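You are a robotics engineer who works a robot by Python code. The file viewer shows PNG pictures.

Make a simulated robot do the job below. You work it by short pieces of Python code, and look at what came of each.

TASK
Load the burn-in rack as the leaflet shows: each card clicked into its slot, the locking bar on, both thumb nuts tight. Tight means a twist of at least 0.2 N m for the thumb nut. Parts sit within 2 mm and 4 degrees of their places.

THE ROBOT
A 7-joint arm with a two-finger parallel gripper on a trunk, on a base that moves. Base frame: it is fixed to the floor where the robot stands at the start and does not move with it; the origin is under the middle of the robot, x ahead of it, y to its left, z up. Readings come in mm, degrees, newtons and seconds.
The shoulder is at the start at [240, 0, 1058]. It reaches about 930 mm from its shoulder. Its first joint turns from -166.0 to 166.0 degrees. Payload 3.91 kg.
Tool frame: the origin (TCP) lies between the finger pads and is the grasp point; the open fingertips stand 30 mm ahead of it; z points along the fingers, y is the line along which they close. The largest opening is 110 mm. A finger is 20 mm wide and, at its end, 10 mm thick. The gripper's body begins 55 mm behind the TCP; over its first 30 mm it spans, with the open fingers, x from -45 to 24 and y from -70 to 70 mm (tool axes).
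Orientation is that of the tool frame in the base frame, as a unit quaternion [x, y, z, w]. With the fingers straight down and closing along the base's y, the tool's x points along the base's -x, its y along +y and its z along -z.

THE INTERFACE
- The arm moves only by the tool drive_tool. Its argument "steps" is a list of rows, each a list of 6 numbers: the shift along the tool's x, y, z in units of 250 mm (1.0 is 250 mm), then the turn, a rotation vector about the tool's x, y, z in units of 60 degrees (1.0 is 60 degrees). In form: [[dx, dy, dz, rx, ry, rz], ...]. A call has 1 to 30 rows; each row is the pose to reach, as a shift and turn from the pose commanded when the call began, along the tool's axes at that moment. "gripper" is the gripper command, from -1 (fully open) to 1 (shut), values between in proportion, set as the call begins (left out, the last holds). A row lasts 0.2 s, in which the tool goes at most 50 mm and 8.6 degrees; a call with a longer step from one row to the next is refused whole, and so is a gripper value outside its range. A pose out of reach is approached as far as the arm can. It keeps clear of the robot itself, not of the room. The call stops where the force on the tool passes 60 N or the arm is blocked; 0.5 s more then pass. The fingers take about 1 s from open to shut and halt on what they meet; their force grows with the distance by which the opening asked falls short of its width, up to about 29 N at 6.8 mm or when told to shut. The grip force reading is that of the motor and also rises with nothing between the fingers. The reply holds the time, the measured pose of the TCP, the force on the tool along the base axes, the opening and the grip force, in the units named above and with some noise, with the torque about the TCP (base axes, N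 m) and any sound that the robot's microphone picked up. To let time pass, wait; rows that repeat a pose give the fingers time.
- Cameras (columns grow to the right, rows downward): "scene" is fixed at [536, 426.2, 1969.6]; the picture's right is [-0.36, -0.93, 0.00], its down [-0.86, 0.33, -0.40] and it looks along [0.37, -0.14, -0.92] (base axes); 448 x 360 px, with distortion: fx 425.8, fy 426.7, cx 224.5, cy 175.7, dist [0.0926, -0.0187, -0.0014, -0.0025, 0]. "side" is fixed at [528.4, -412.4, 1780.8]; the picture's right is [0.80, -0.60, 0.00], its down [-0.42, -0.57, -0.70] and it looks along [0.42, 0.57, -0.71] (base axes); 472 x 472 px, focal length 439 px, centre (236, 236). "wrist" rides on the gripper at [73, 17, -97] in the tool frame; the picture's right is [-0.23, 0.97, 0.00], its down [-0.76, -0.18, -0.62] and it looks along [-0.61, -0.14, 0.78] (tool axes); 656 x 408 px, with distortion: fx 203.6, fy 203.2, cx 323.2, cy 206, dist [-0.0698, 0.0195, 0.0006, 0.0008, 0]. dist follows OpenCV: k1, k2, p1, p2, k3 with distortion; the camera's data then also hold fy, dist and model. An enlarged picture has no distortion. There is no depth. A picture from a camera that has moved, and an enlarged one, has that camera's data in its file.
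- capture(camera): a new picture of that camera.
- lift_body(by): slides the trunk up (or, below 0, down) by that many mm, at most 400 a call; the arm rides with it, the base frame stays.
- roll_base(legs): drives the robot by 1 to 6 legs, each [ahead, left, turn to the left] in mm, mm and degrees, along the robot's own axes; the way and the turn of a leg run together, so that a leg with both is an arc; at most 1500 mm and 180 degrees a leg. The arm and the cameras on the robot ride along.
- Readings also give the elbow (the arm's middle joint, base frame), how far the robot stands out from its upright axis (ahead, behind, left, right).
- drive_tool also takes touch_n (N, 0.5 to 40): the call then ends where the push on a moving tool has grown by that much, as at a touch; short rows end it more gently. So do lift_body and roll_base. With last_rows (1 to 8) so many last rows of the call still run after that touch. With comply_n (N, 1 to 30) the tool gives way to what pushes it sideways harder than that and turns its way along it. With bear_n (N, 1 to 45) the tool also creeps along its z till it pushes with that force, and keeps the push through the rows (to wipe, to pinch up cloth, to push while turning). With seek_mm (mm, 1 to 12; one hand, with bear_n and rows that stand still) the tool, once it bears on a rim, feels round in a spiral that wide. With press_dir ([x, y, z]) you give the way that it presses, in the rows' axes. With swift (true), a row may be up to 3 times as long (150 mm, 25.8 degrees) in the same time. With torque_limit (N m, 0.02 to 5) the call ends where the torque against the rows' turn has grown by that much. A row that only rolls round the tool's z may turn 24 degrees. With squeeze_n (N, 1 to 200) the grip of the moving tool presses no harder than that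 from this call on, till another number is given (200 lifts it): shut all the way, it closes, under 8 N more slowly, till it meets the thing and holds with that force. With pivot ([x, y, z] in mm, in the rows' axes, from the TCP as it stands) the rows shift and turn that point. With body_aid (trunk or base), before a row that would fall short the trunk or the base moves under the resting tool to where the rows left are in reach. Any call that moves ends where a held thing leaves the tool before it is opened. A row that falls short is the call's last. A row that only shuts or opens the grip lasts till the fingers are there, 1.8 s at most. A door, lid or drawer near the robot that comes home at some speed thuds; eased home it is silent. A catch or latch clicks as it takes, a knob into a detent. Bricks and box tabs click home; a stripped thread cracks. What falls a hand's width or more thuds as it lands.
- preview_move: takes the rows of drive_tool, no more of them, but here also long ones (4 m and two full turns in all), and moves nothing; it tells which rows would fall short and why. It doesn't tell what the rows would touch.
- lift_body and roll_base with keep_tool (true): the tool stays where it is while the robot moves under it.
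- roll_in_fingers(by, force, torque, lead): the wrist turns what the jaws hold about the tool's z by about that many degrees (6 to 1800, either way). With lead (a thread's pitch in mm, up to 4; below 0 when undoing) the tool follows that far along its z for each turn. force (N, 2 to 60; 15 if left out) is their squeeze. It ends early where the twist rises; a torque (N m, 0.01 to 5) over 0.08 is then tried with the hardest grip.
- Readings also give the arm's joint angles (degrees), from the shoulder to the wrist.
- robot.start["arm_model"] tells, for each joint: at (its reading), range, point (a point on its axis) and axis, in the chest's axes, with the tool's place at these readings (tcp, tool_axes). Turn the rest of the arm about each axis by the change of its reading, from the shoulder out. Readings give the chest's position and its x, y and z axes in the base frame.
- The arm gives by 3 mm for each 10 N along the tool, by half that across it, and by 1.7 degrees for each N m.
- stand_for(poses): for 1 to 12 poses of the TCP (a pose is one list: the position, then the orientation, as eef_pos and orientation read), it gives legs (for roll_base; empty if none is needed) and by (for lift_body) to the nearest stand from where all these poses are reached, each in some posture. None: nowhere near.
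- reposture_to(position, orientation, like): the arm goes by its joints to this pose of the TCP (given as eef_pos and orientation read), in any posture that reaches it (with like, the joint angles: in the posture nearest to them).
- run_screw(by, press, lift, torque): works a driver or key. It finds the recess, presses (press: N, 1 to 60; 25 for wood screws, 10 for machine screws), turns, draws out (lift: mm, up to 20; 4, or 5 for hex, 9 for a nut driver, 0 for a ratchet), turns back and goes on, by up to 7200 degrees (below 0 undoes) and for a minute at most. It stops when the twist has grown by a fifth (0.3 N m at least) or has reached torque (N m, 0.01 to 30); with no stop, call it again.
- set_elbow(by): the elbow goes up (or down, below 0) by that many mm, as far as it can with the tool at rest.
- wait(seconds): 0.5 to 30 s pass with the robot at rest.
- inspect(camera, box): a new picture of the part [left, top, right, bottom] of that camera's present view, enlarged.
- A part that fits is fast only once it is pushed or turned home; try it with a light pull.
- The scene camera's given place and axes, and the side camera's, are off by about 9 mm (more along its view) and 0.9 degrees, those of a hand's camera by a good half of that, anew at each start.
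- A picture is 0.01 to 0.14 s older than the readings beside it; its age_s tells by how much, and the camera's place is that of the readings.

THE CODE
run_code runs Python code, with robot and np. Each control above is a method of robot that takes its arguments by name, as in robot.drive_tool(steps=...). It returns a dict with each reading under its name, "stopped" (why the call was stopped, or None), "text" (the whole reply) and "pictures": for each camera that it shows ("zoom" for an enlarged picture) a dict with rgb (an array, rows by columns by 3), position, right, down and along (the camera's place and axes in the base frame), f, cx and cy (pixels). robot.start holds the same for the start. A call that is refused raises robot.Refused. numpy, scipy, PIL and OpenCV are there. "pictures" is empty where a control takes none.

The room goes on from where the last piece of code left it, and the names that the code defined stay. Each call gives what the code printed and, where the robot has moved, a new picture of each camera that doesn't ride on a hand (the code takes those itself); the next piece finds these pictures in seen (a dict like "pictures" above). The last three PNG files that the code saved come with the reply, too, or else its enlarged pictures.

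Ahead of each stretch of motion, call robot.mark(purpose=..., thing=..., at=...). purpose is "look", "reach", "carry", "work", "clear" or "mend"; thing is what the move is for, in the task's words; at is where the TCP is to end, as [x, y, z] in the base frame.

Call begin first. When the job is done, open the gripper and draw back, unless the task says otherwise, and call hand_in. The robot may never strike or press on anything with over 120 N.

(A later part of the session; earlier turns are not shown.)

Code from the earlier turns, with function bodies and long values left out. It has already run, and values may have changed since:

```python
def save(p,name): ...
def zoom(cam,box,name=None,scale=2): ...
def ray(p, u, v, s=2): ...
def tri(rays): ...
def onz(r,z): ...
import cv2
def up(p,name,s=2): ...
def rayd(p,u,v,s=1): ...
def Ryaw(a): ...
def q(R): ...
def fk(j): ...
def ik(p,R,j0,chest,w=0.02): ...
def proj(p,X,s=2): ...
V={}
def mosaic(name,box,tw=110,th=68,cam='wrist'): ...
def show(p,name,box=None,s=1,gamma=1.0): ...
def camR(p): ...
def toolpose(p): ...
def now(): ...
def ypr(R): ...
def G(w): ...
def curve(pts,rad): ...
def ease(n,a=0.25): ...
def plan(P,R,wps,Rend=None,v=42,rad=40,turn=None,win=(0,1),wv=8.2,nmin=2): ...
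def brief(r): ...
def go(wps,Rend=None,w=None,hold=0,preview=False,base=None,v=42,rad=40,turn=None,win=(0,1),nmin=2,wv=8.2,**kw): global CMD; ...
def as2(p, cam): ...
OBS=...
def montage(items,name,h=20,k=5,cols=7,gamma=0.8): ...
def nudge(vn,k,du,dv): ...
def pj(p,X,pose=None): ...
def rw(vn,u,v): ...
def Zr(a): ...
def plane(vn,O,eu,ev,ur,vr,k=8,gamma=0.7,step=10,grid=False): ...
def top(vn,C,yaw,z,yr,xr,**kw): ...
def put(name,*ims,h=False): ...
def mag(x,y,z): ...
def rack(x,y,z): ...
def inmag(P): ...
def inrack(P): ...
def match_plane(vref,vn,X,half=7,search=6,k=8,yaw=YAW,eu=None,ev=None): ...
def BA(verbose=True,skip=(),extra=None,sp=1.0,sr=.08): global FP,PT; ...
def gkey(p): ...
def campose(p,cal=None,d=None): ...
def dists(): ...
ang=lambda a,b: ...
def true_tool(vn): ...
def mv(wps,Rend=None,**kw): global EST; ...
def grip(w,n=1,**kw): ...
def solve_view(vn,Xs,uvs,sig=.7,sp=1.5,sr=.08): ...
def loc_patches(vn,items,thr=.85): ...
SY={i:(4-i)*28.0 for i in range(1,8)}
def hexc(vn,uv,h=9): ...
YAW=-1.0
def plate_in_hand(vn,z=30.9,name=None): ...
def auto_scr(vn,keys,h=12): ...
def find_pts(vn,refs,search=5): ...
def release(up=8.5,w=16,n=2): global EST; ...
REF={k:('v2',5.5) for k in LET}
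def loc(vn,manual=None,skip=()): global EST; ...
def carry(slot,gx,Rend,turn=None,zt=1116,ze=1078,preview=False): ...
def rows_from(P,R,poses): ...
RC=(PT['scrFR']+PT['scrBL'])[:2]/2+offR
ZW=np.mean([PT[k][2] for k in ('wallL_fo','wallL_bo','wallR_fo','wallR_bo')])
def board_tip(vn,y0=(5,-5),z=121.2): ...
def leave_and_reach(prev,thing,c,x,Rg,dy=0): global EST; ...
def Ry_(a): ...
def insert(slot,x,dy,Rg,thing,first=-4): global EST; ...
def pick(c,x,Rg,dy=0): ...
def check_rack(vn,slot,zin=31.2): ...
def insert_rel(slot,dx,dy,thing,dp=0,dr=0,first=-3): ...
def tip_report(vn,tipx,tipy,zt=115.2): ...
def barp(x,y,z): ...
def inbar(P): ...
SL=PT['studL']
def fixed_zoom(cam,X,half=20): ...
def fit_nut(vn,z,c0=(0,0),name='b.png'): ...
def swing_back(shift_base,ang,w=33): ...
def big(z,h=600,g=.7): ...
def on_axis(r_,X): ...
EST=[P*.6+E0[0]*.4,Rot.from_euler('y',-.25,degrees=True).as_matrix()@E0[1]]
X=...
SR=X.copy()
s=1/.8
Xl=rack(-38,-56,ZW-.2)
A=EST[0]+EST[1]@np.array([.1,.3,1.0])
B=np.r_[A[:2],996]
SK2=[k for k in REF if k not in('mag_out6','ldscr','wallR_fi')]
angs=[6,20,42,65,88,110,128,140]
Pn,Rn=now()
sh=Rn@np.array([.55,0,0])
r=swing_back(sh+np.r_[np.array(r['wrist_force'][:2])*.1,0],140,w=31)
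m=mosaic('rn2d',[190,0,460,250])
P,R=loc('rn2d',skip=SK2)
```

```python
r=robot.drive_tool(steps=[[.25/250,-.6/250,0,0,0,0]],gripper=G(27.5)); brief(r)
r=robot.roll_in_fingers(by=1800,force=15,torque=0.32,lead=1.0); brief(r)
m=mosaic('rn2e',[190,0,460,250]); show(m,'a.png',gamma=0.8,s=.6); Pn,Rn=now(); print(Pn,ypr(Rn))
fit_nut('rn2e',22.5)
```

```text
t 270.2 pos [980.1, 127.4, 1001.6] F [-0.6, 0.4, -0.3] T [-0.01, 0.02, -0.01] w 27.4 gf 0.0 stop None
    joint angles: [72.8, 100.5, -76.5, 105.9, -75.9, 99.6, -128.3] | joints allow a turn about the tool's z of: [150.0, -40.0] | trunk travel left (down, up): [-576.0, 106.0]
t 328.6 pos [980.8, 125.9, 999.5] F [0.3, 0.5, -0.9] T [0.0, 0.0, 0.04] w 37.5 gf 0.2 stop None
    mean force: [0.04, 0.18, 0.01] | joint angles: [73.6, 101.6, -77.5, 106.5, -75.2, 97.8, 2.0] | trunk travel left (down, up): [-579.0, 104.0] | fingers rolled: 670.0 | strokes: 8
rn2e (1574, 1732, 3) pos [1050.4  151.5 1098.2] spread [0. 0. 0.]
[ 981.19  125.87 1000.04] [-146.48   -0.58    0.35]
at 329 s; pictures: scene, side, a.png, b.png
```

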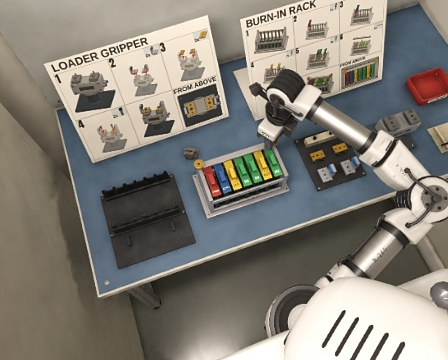

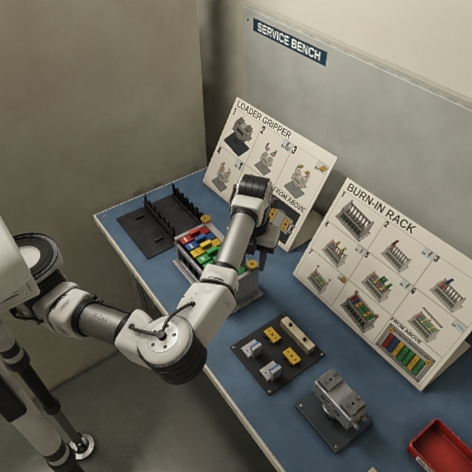

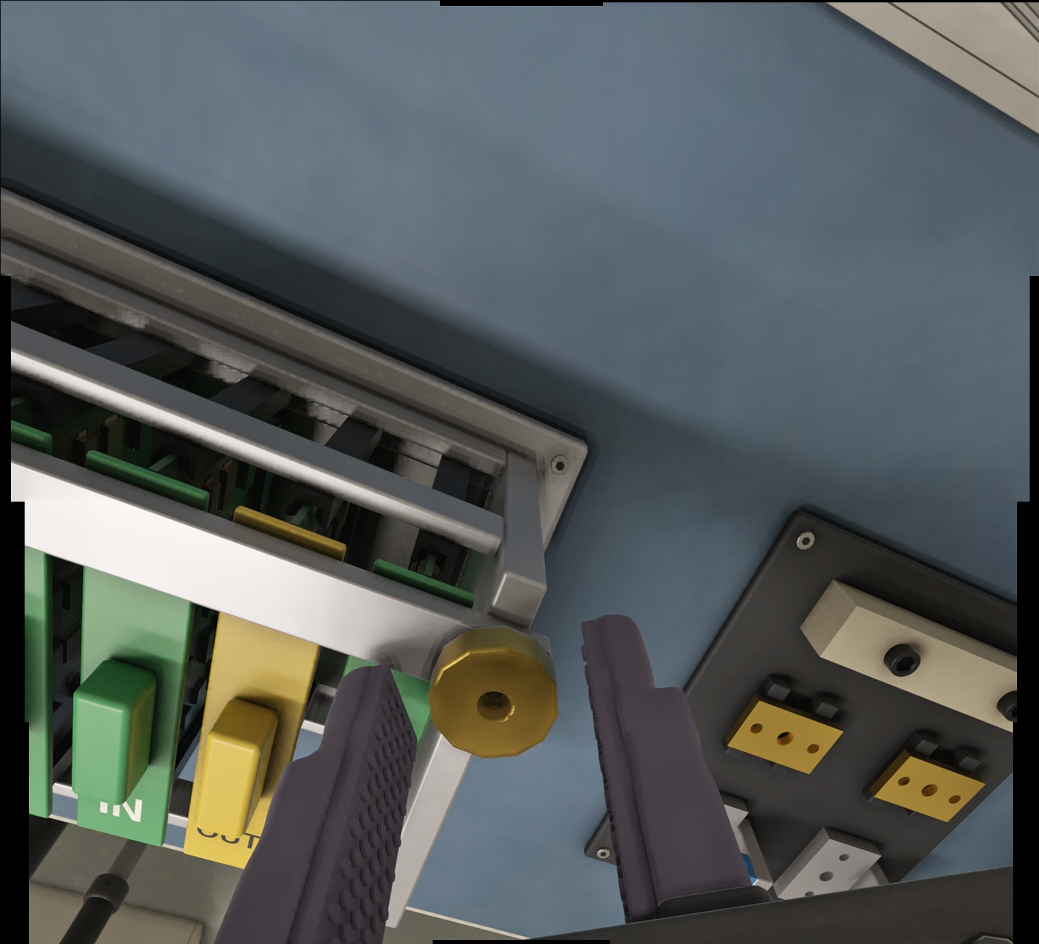

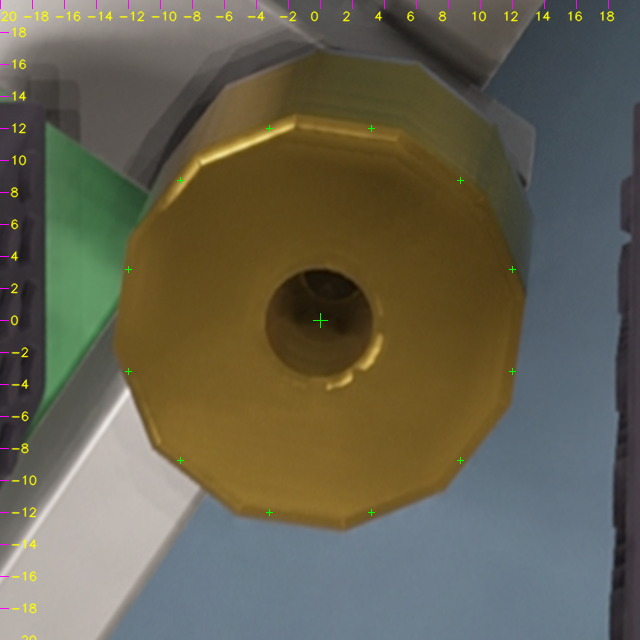

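```python
r=robot.roll_in_fingers(by=1800,force=15,torque=0.32,lead=1.0); brief(r)
m=mosaic('rn2f',[190,0,460,250]); show(m,'a.png',gamma=0.8,s=.6); Pn,Rn=now(); print(Pn,ypr(Rn))
fit_nut('rn2f',22.5)
```

```text
t 395.8 pos [979.8, 126.8, 999.6] F [-0.8, -0.4, -0.2] T [-0.01, -0.01, 0.0] w 37.7 gf 0.2 stop it turns too hard, or the strokes slip, at about 0.27 N m
    mean force: [0.01, -0.18, 0.11] | joint angles: [72.9, 98.3, -74.5, 106.4, -77.3, 101.3, -18.3] | trunk travel left (down, up): [-573.0, 109.0] | fingers rolled: 689.0 | strokes: 8 | stopped: it turns too hard, or the strokes slip, at about 0.27 N m
rn2f (1574, 1732, 3) pos [1035.   174.3 1098.7] spread [0. 0. 0.]
[ 980.15  125.87 1000.07] [-125.45   -0.74    0.72]
at 396 s; pictures: scene, side, a.png, b.png
```

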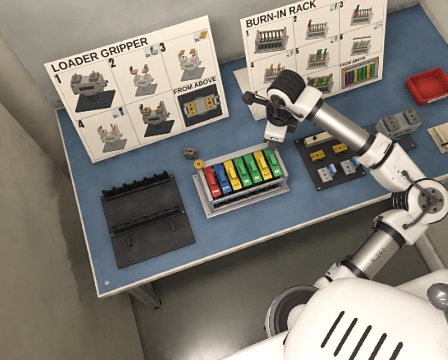

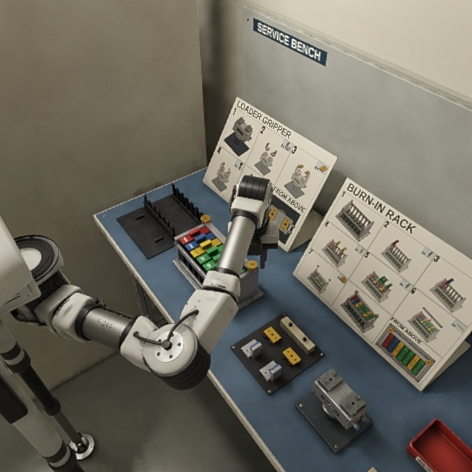

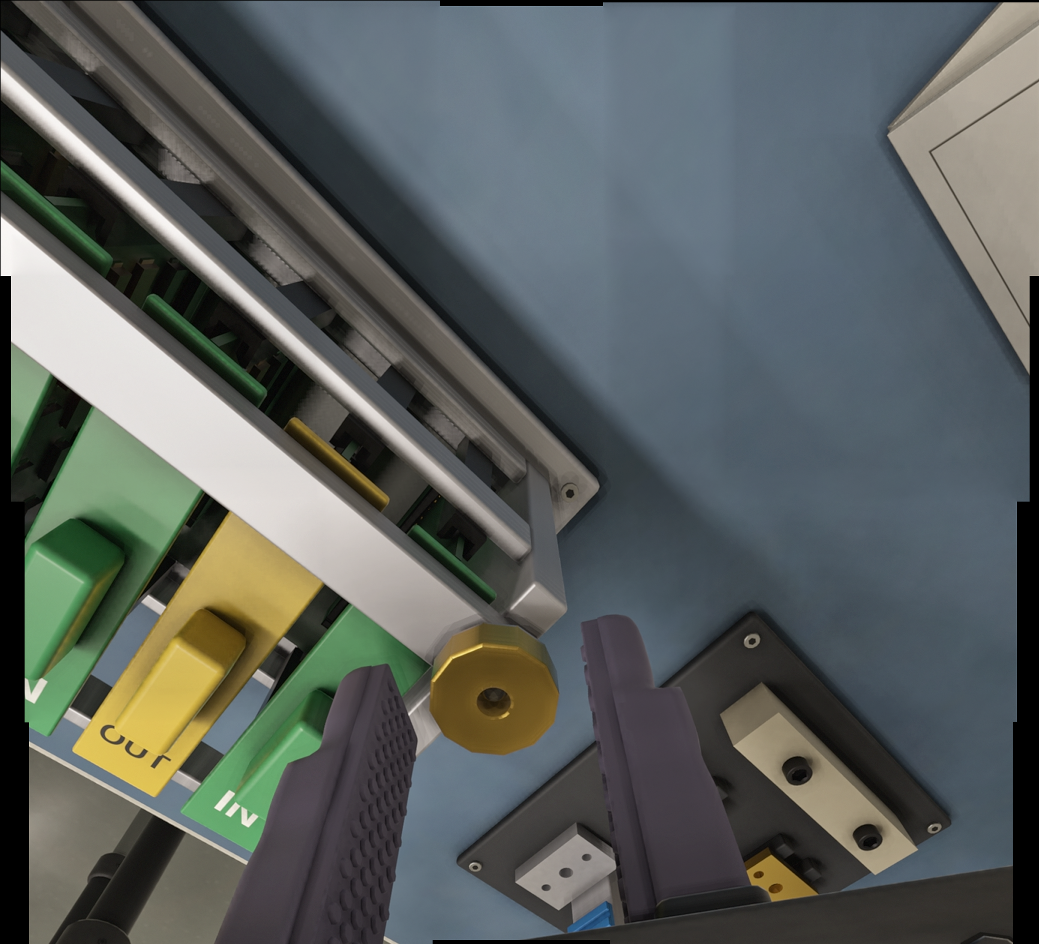

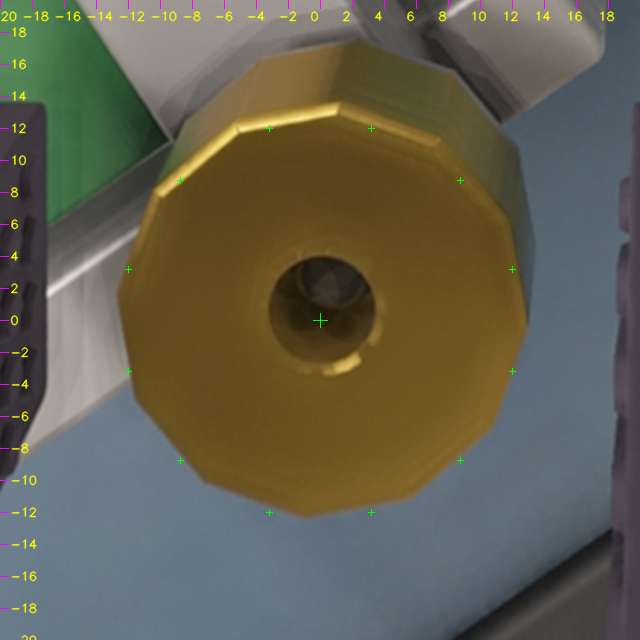

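```python
s=1/.6
P,R=loc('rn2f',manual=dict(scrBR=hexc('rn2f',(570*s,493*s),9),ldscr=hexc('rn2f',(752*s,641*s),10)),skip=list(REF))
print('nut top',on_axis(rw('rn2f',495*s,700*s),SR),'stud in tool',R.T@(SR-P))
yaw0=ypr(R)[0]
r=mv([np.r_[SR[:2],998.3]],Ryaw(yaw0+10.4),v=3,wv=7,w=30)
r=grip(0)
m=mosaic('rn2g',[260,110,380,230]); fit_nut('rn2g',22.3,name='a.png'); Y0=ypr(now()[1])[0]
rows=[[0,0,0,0,0,a/60.] for a in np.arange(1.2,30.1,1.2)]
r=robot.drive_tool(steps=rows,torque_limit=0.31); brief(r); print('turned',Y0-ypr(now()[1])[0])
m=mosaic('rn2h',[260,110,380,230]); fit_nut('rn2h',22.3,name='b.png')
```

```text
used ['scrBR', 'ldscr']
rn2f delta [ 0.22 -0.43 -1.33  0.01 -0.    0.04] res px [0.35 0.46]
true-EST [-0.9  -1.5  -3.16] mag [  10.07 -378.94  998.73] rack [  39.43 -103.71  998.73] ypr [-125.41   -0.74    0.73]
nut top [980.99 125.67 974.66] stud in tool [ 0.34 -0.72 26.08]
t 396.9 pos [981.1, 126.5, 997.5] F [-0.5, 0.0, -1.0] T [0.02, 0.01, 0.01] w 30.5 gf 0.1 stop None
    joint angles: [72.9, 100.5, -76.3, 106.1, -75.8, 99.9, -29.0] | joints allow a turn about the tool's z of: [150.0, -140.0] | trunk travel left (down, up): [-573.0, 109.0]
    cam-tcp [981.49 126.62 999.03] ypr [-115.      0.02    0.08] err [1.14 0.17 0.73]
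t 397.7 pos [981.6, 126.3, 997.6] F [2.1, -0.2, -0.1] T [0.02, -0.06, -0.05] w 24.1 gf 29.3 stop None
    mean force: [0.63, -0.31, -0.18] | joint angles: [72.9, 100.5, -76.3, 106.0, -75.8, 99.9, -28.9] | joints allow a turn about the tool's z of: [150.0, -140.0] | trunk travel left (down, up): [-573.0, 109.0]
rn2g (726, 722, 3) pos [1028.2  185.2 1096.5] spread [0. 0. 0.]
t 401.1 pos [982.4, 127.1, 998.0] F [0.2, -0.3, 0.7] T [0.02, 0.0, -0.07] w 23.3 gf 28.3 stop stopped in row 11: the torque grew by the amount asked; the commanded pose is now the measured one
    joint angles: [73.0, 101.5, -77.1, 106.1, -75.3, 98.8, -17.9] | joints allow a turn about the tool's z of: [140.0, -150.0] | trunk travel left (down, up): [-574.0, 109.0] | stopped in row 11: the torque grew by the amount asked; the commanded pose is now the measured one
turned 11.231545847601481
rn2h (726, 722, 3) pos [1037.5  176.  1096.1] spread [0. 0. 0.]
at 401 s; pictures: scene, side, a.png, b.png
```

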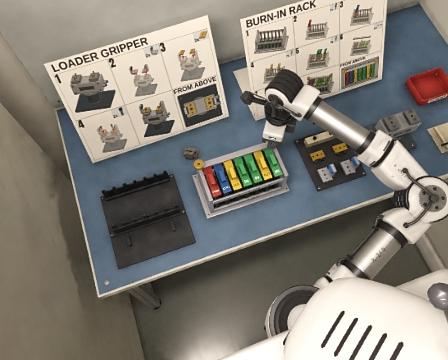

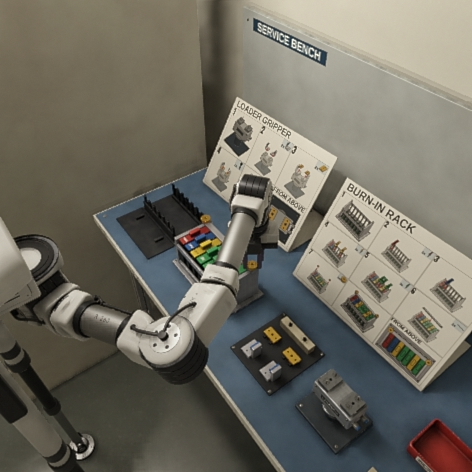

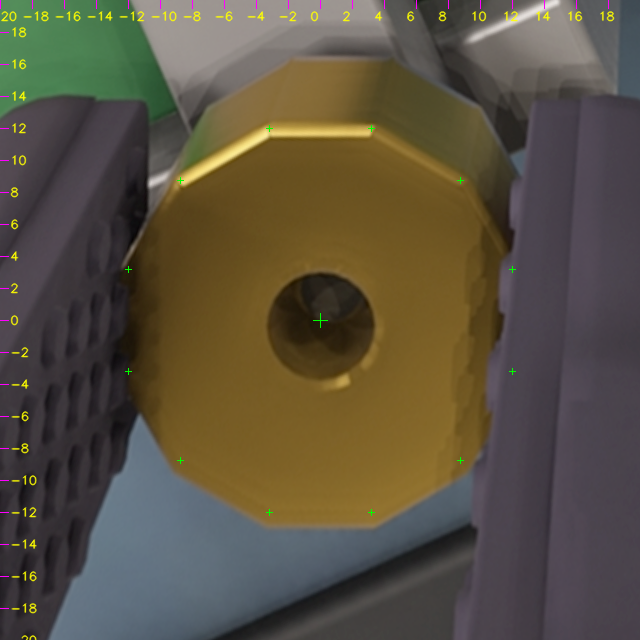

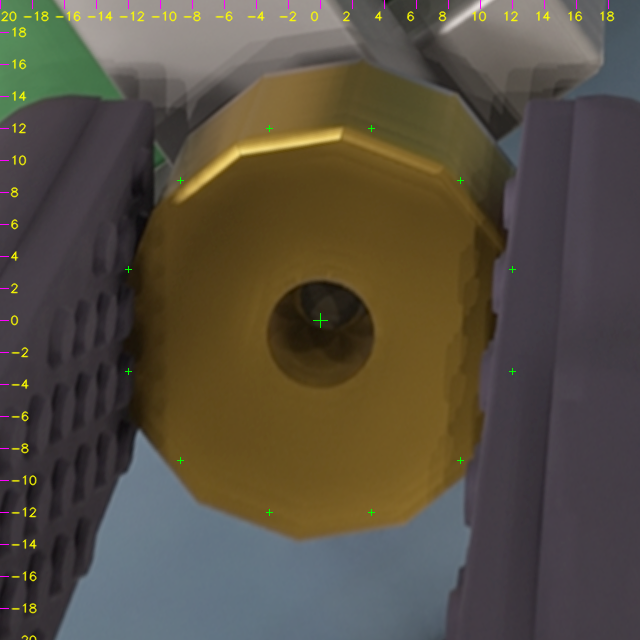

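```python
Pn,Rn=now(); EST=[np.r_[SR[:2],998.3],Rn]
robot.mark(purpose='clear',thing='thumb nut',at=[860,90,1130])
r=grip(36); assert r['gripper_width']>32
r=mv([np.r_[SR[:2],1075],[860,90,1130]],v=40,rad=45)
put('a.png',big(zoom('scene',[185,132,295,220]),900,.9))
put('b.png',big(zoom('side',[168,205,272,309]),900,.9))
m=mosaic('fin',[150,0,520,250]); show(m,'c.png',gamma=.8,s=.6)
```

```text
t 401.9 pos [982.4, 127.2, 998.0] F [-0.5, 0.6, 0.5] T [0.01, -0.01, -0.01] w 36.6 gf 0.0 stop None
    mean force: [0.39, -0.32, -0.02] | joint angles: [73.0, 101.5, -77.1, 106.1, -75.3, 98.8, -17.9] | joints allow a turn about the tool's z of: [140.0, -150.0] | trunk travel left (down, up): [-574.0, 109.0]
t 403.7 pos [861.6, 88.7, 1129.9] F [-0.2, -0.3, 0.3] T [0.0, 0.01, -0.02] w 36.6 gf 0.1 stop None
    joint angles: [91.5, 110.2, -58.7, 111.6, -58.3, 108.7, -22.3] | joints allow a turn about the tool's z of: [10.0, -150.0] | trunk travel left (down, up): [-574.0, 109.0]
    cam-tcp [ 862.51   89.93 1130.39] ypr [-126.26   -0.36    0.06] err [ 2.51 -0.07  0.39]
fin (1584, 2345, 3) pos [ 918.7  138.7 1228.1] spread [0. 0. 0.]
at 404 s; pictures: scene, side, a.png, b.png, c.png
```

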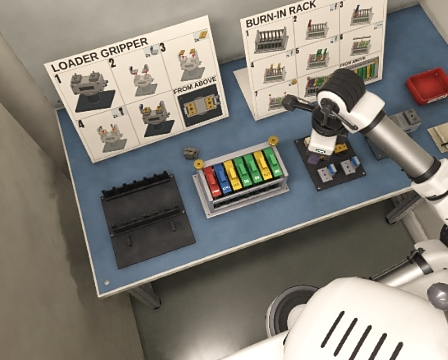

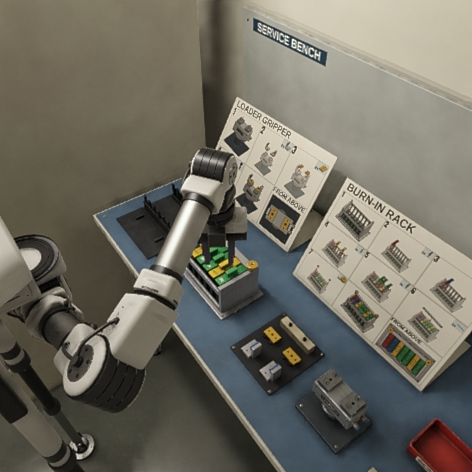

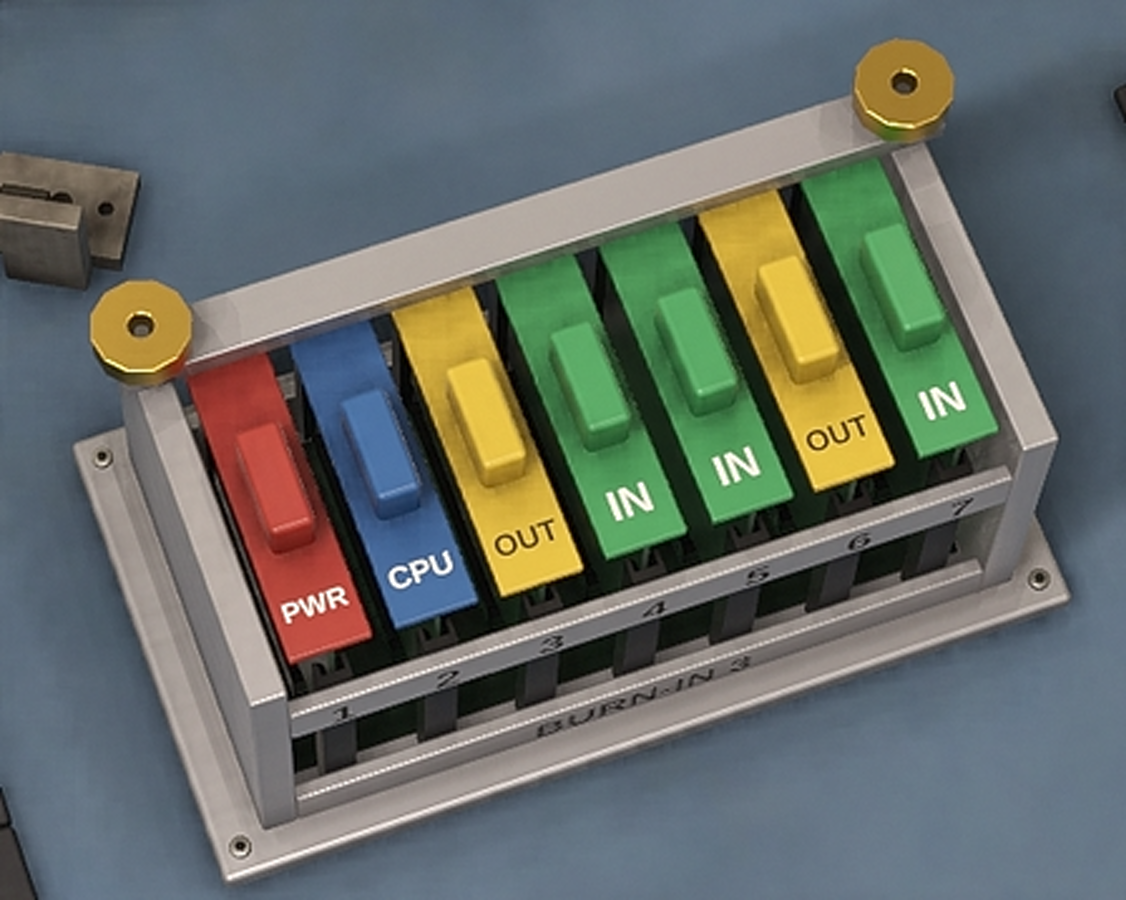

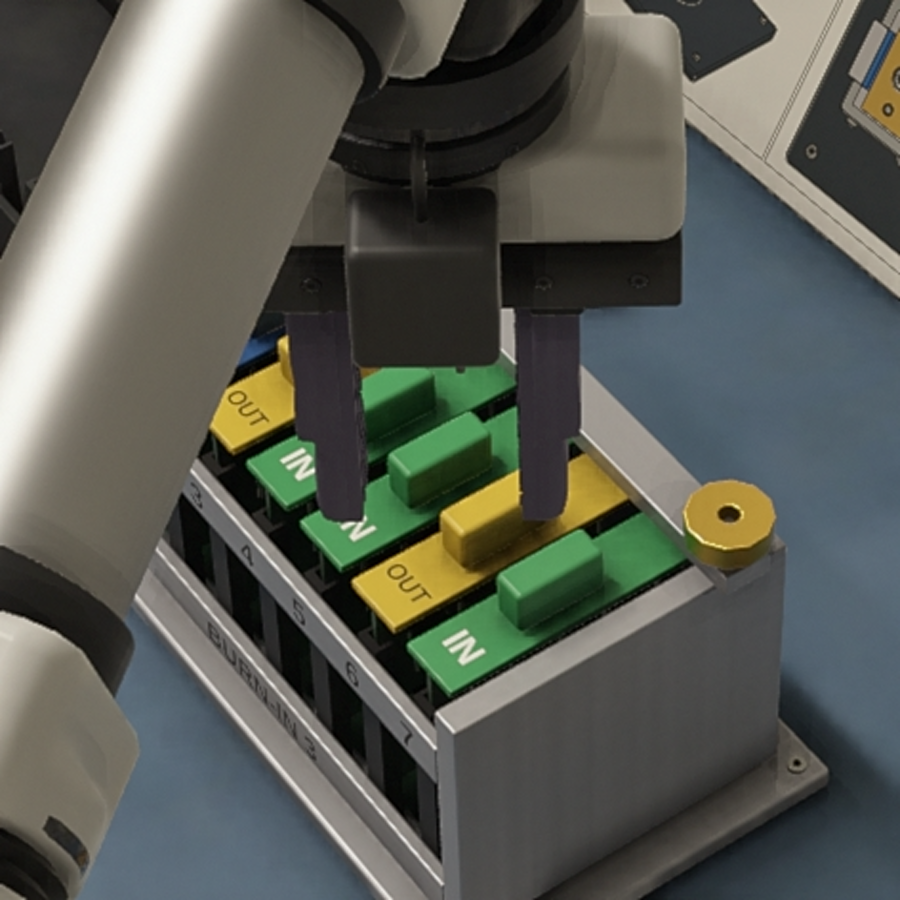

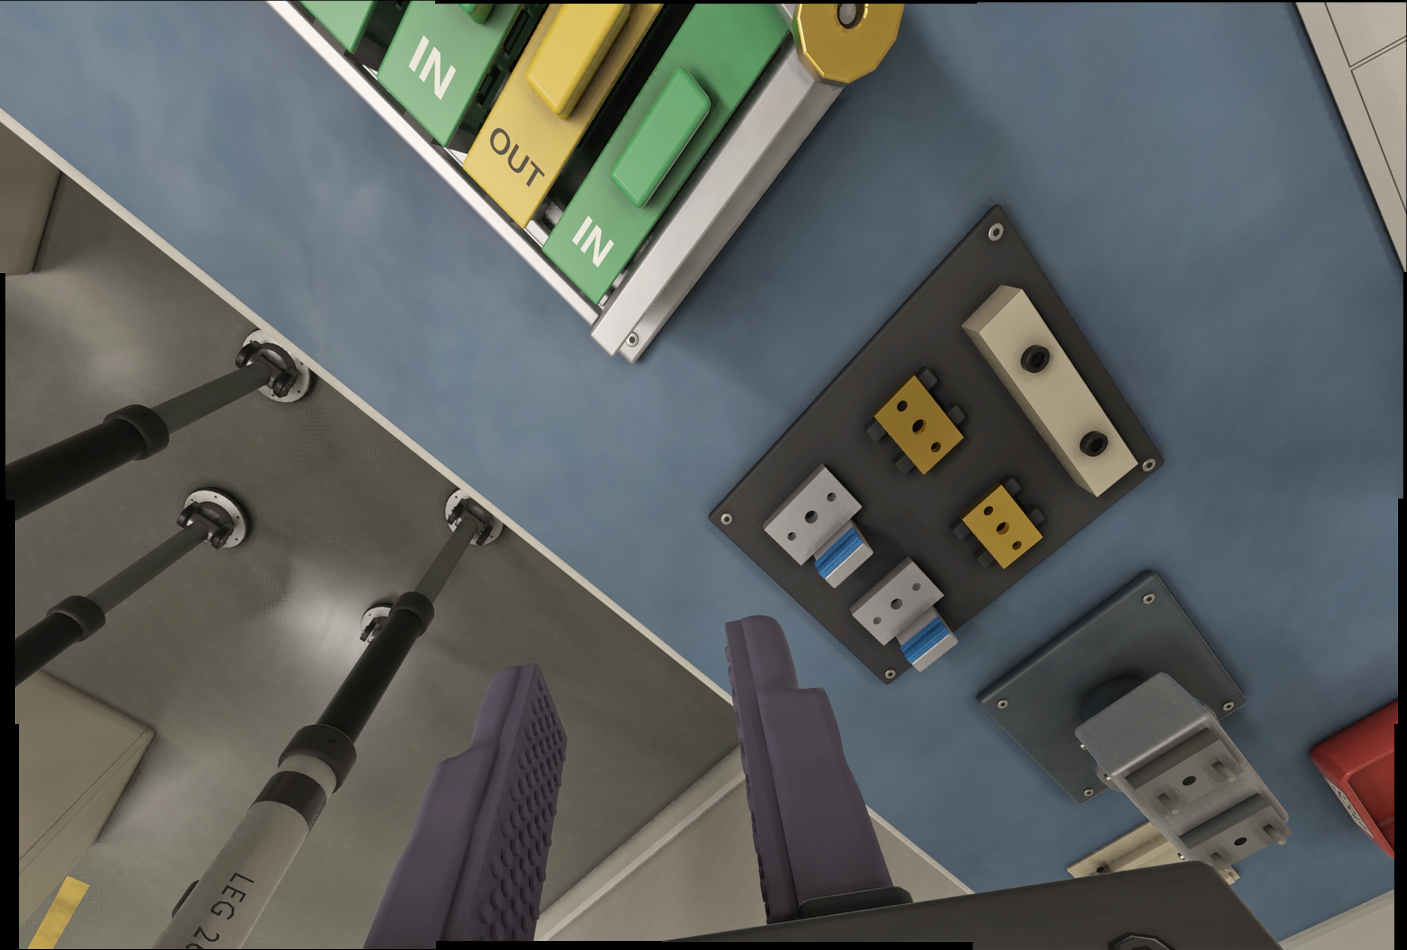

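```python
V['fs']=dict(zoom('scene',[185,132,295,220]),cam='scene'); V['fd']=dict(zoom('side',[168,205,272,309]),cam='side')
k1=900/V['fs']['rgb'].shape[0]; k2=900/V['fd']['rgb'].shape[0]
f=lambda u,v,k:((u+.5)/k-.5,(v+.5)/k-.5)
print('right nut top',tri([rw('fs',*f(904,83,k1)),rw('fd',*f(729,513,k2))]),'stud',SR)
print('left nut top',on_axis(rw('fs',*f(141,324,k1)),SL),'bar top',ZW+8)
a=top('fs',RC,YAW,ZW-.2,(120,-120),(60,-62),k=5.5,step=14,gamma=.9)[0]
for i in range(1,8): cv2.rectangle(a,(int((120-SY[i]-11)*5.5),int((60-31)*5.5)),(int((120-SY[i]+11)*5.5),int((60+49.6)*5.5)),(255,255,255),1)
b=top('fs',RC,YAW,ZW+8,(120,-120),(60,20),k=5.5,step=14,gamma=.9)[0]
cv2.rectangle(b,(int((120-112.2)*5.5),int((60-47.6)*5.5)),(int((120+111.8)*5.5),int((60-31.6)*5.5)),(0,255,0),1)
put('a.png',b,a)
```

```text
right nut top (array([980.52, 126.46, 976.65]), array([0.13, 0.13])) stud [980.35 126.45 972.65]
left nut top [984.25 332.15 976.96] bar top 963.142008459326
at 404 s; pictures: a.png
```

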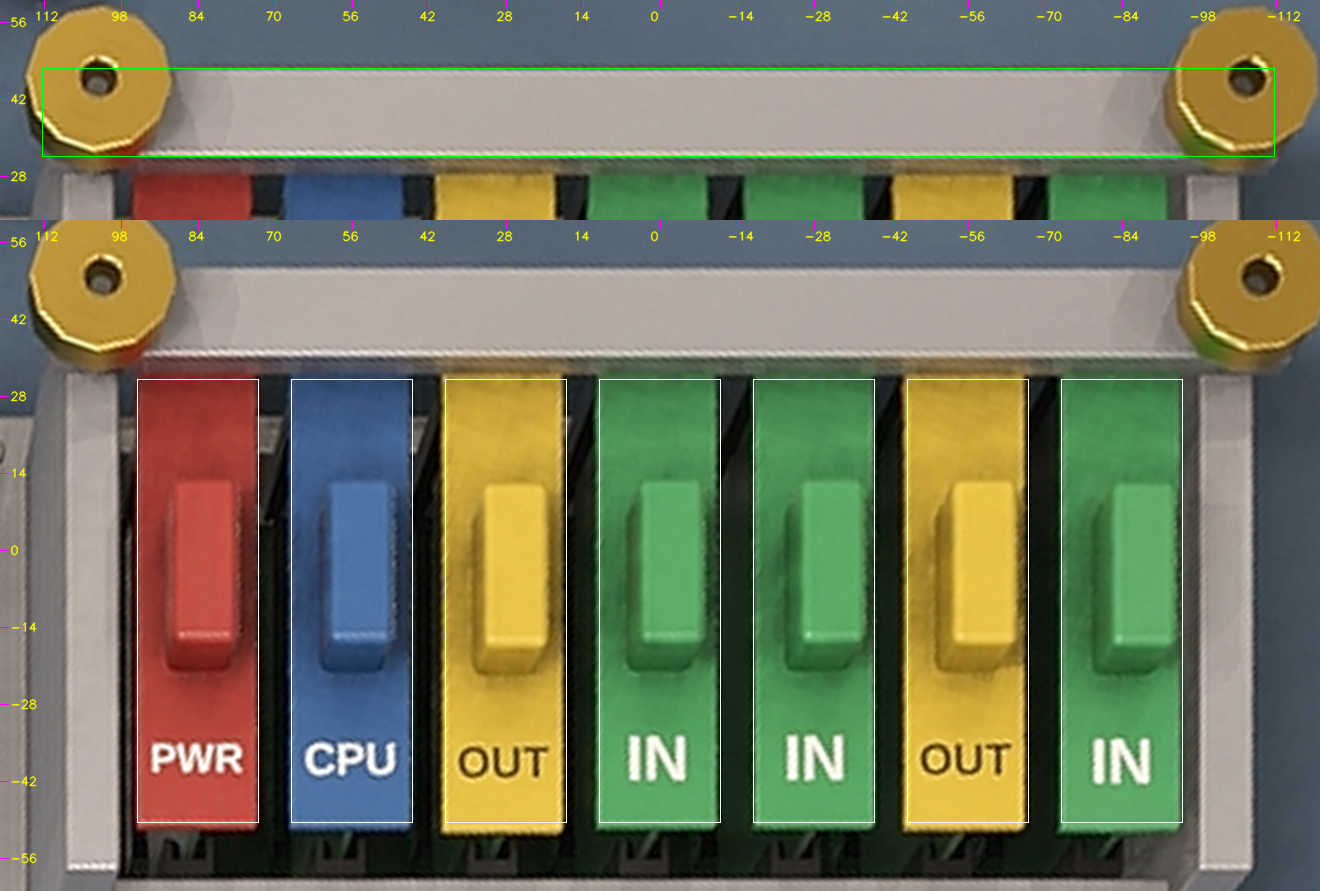

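Request:
hand_in()

```text
Handed in.
```

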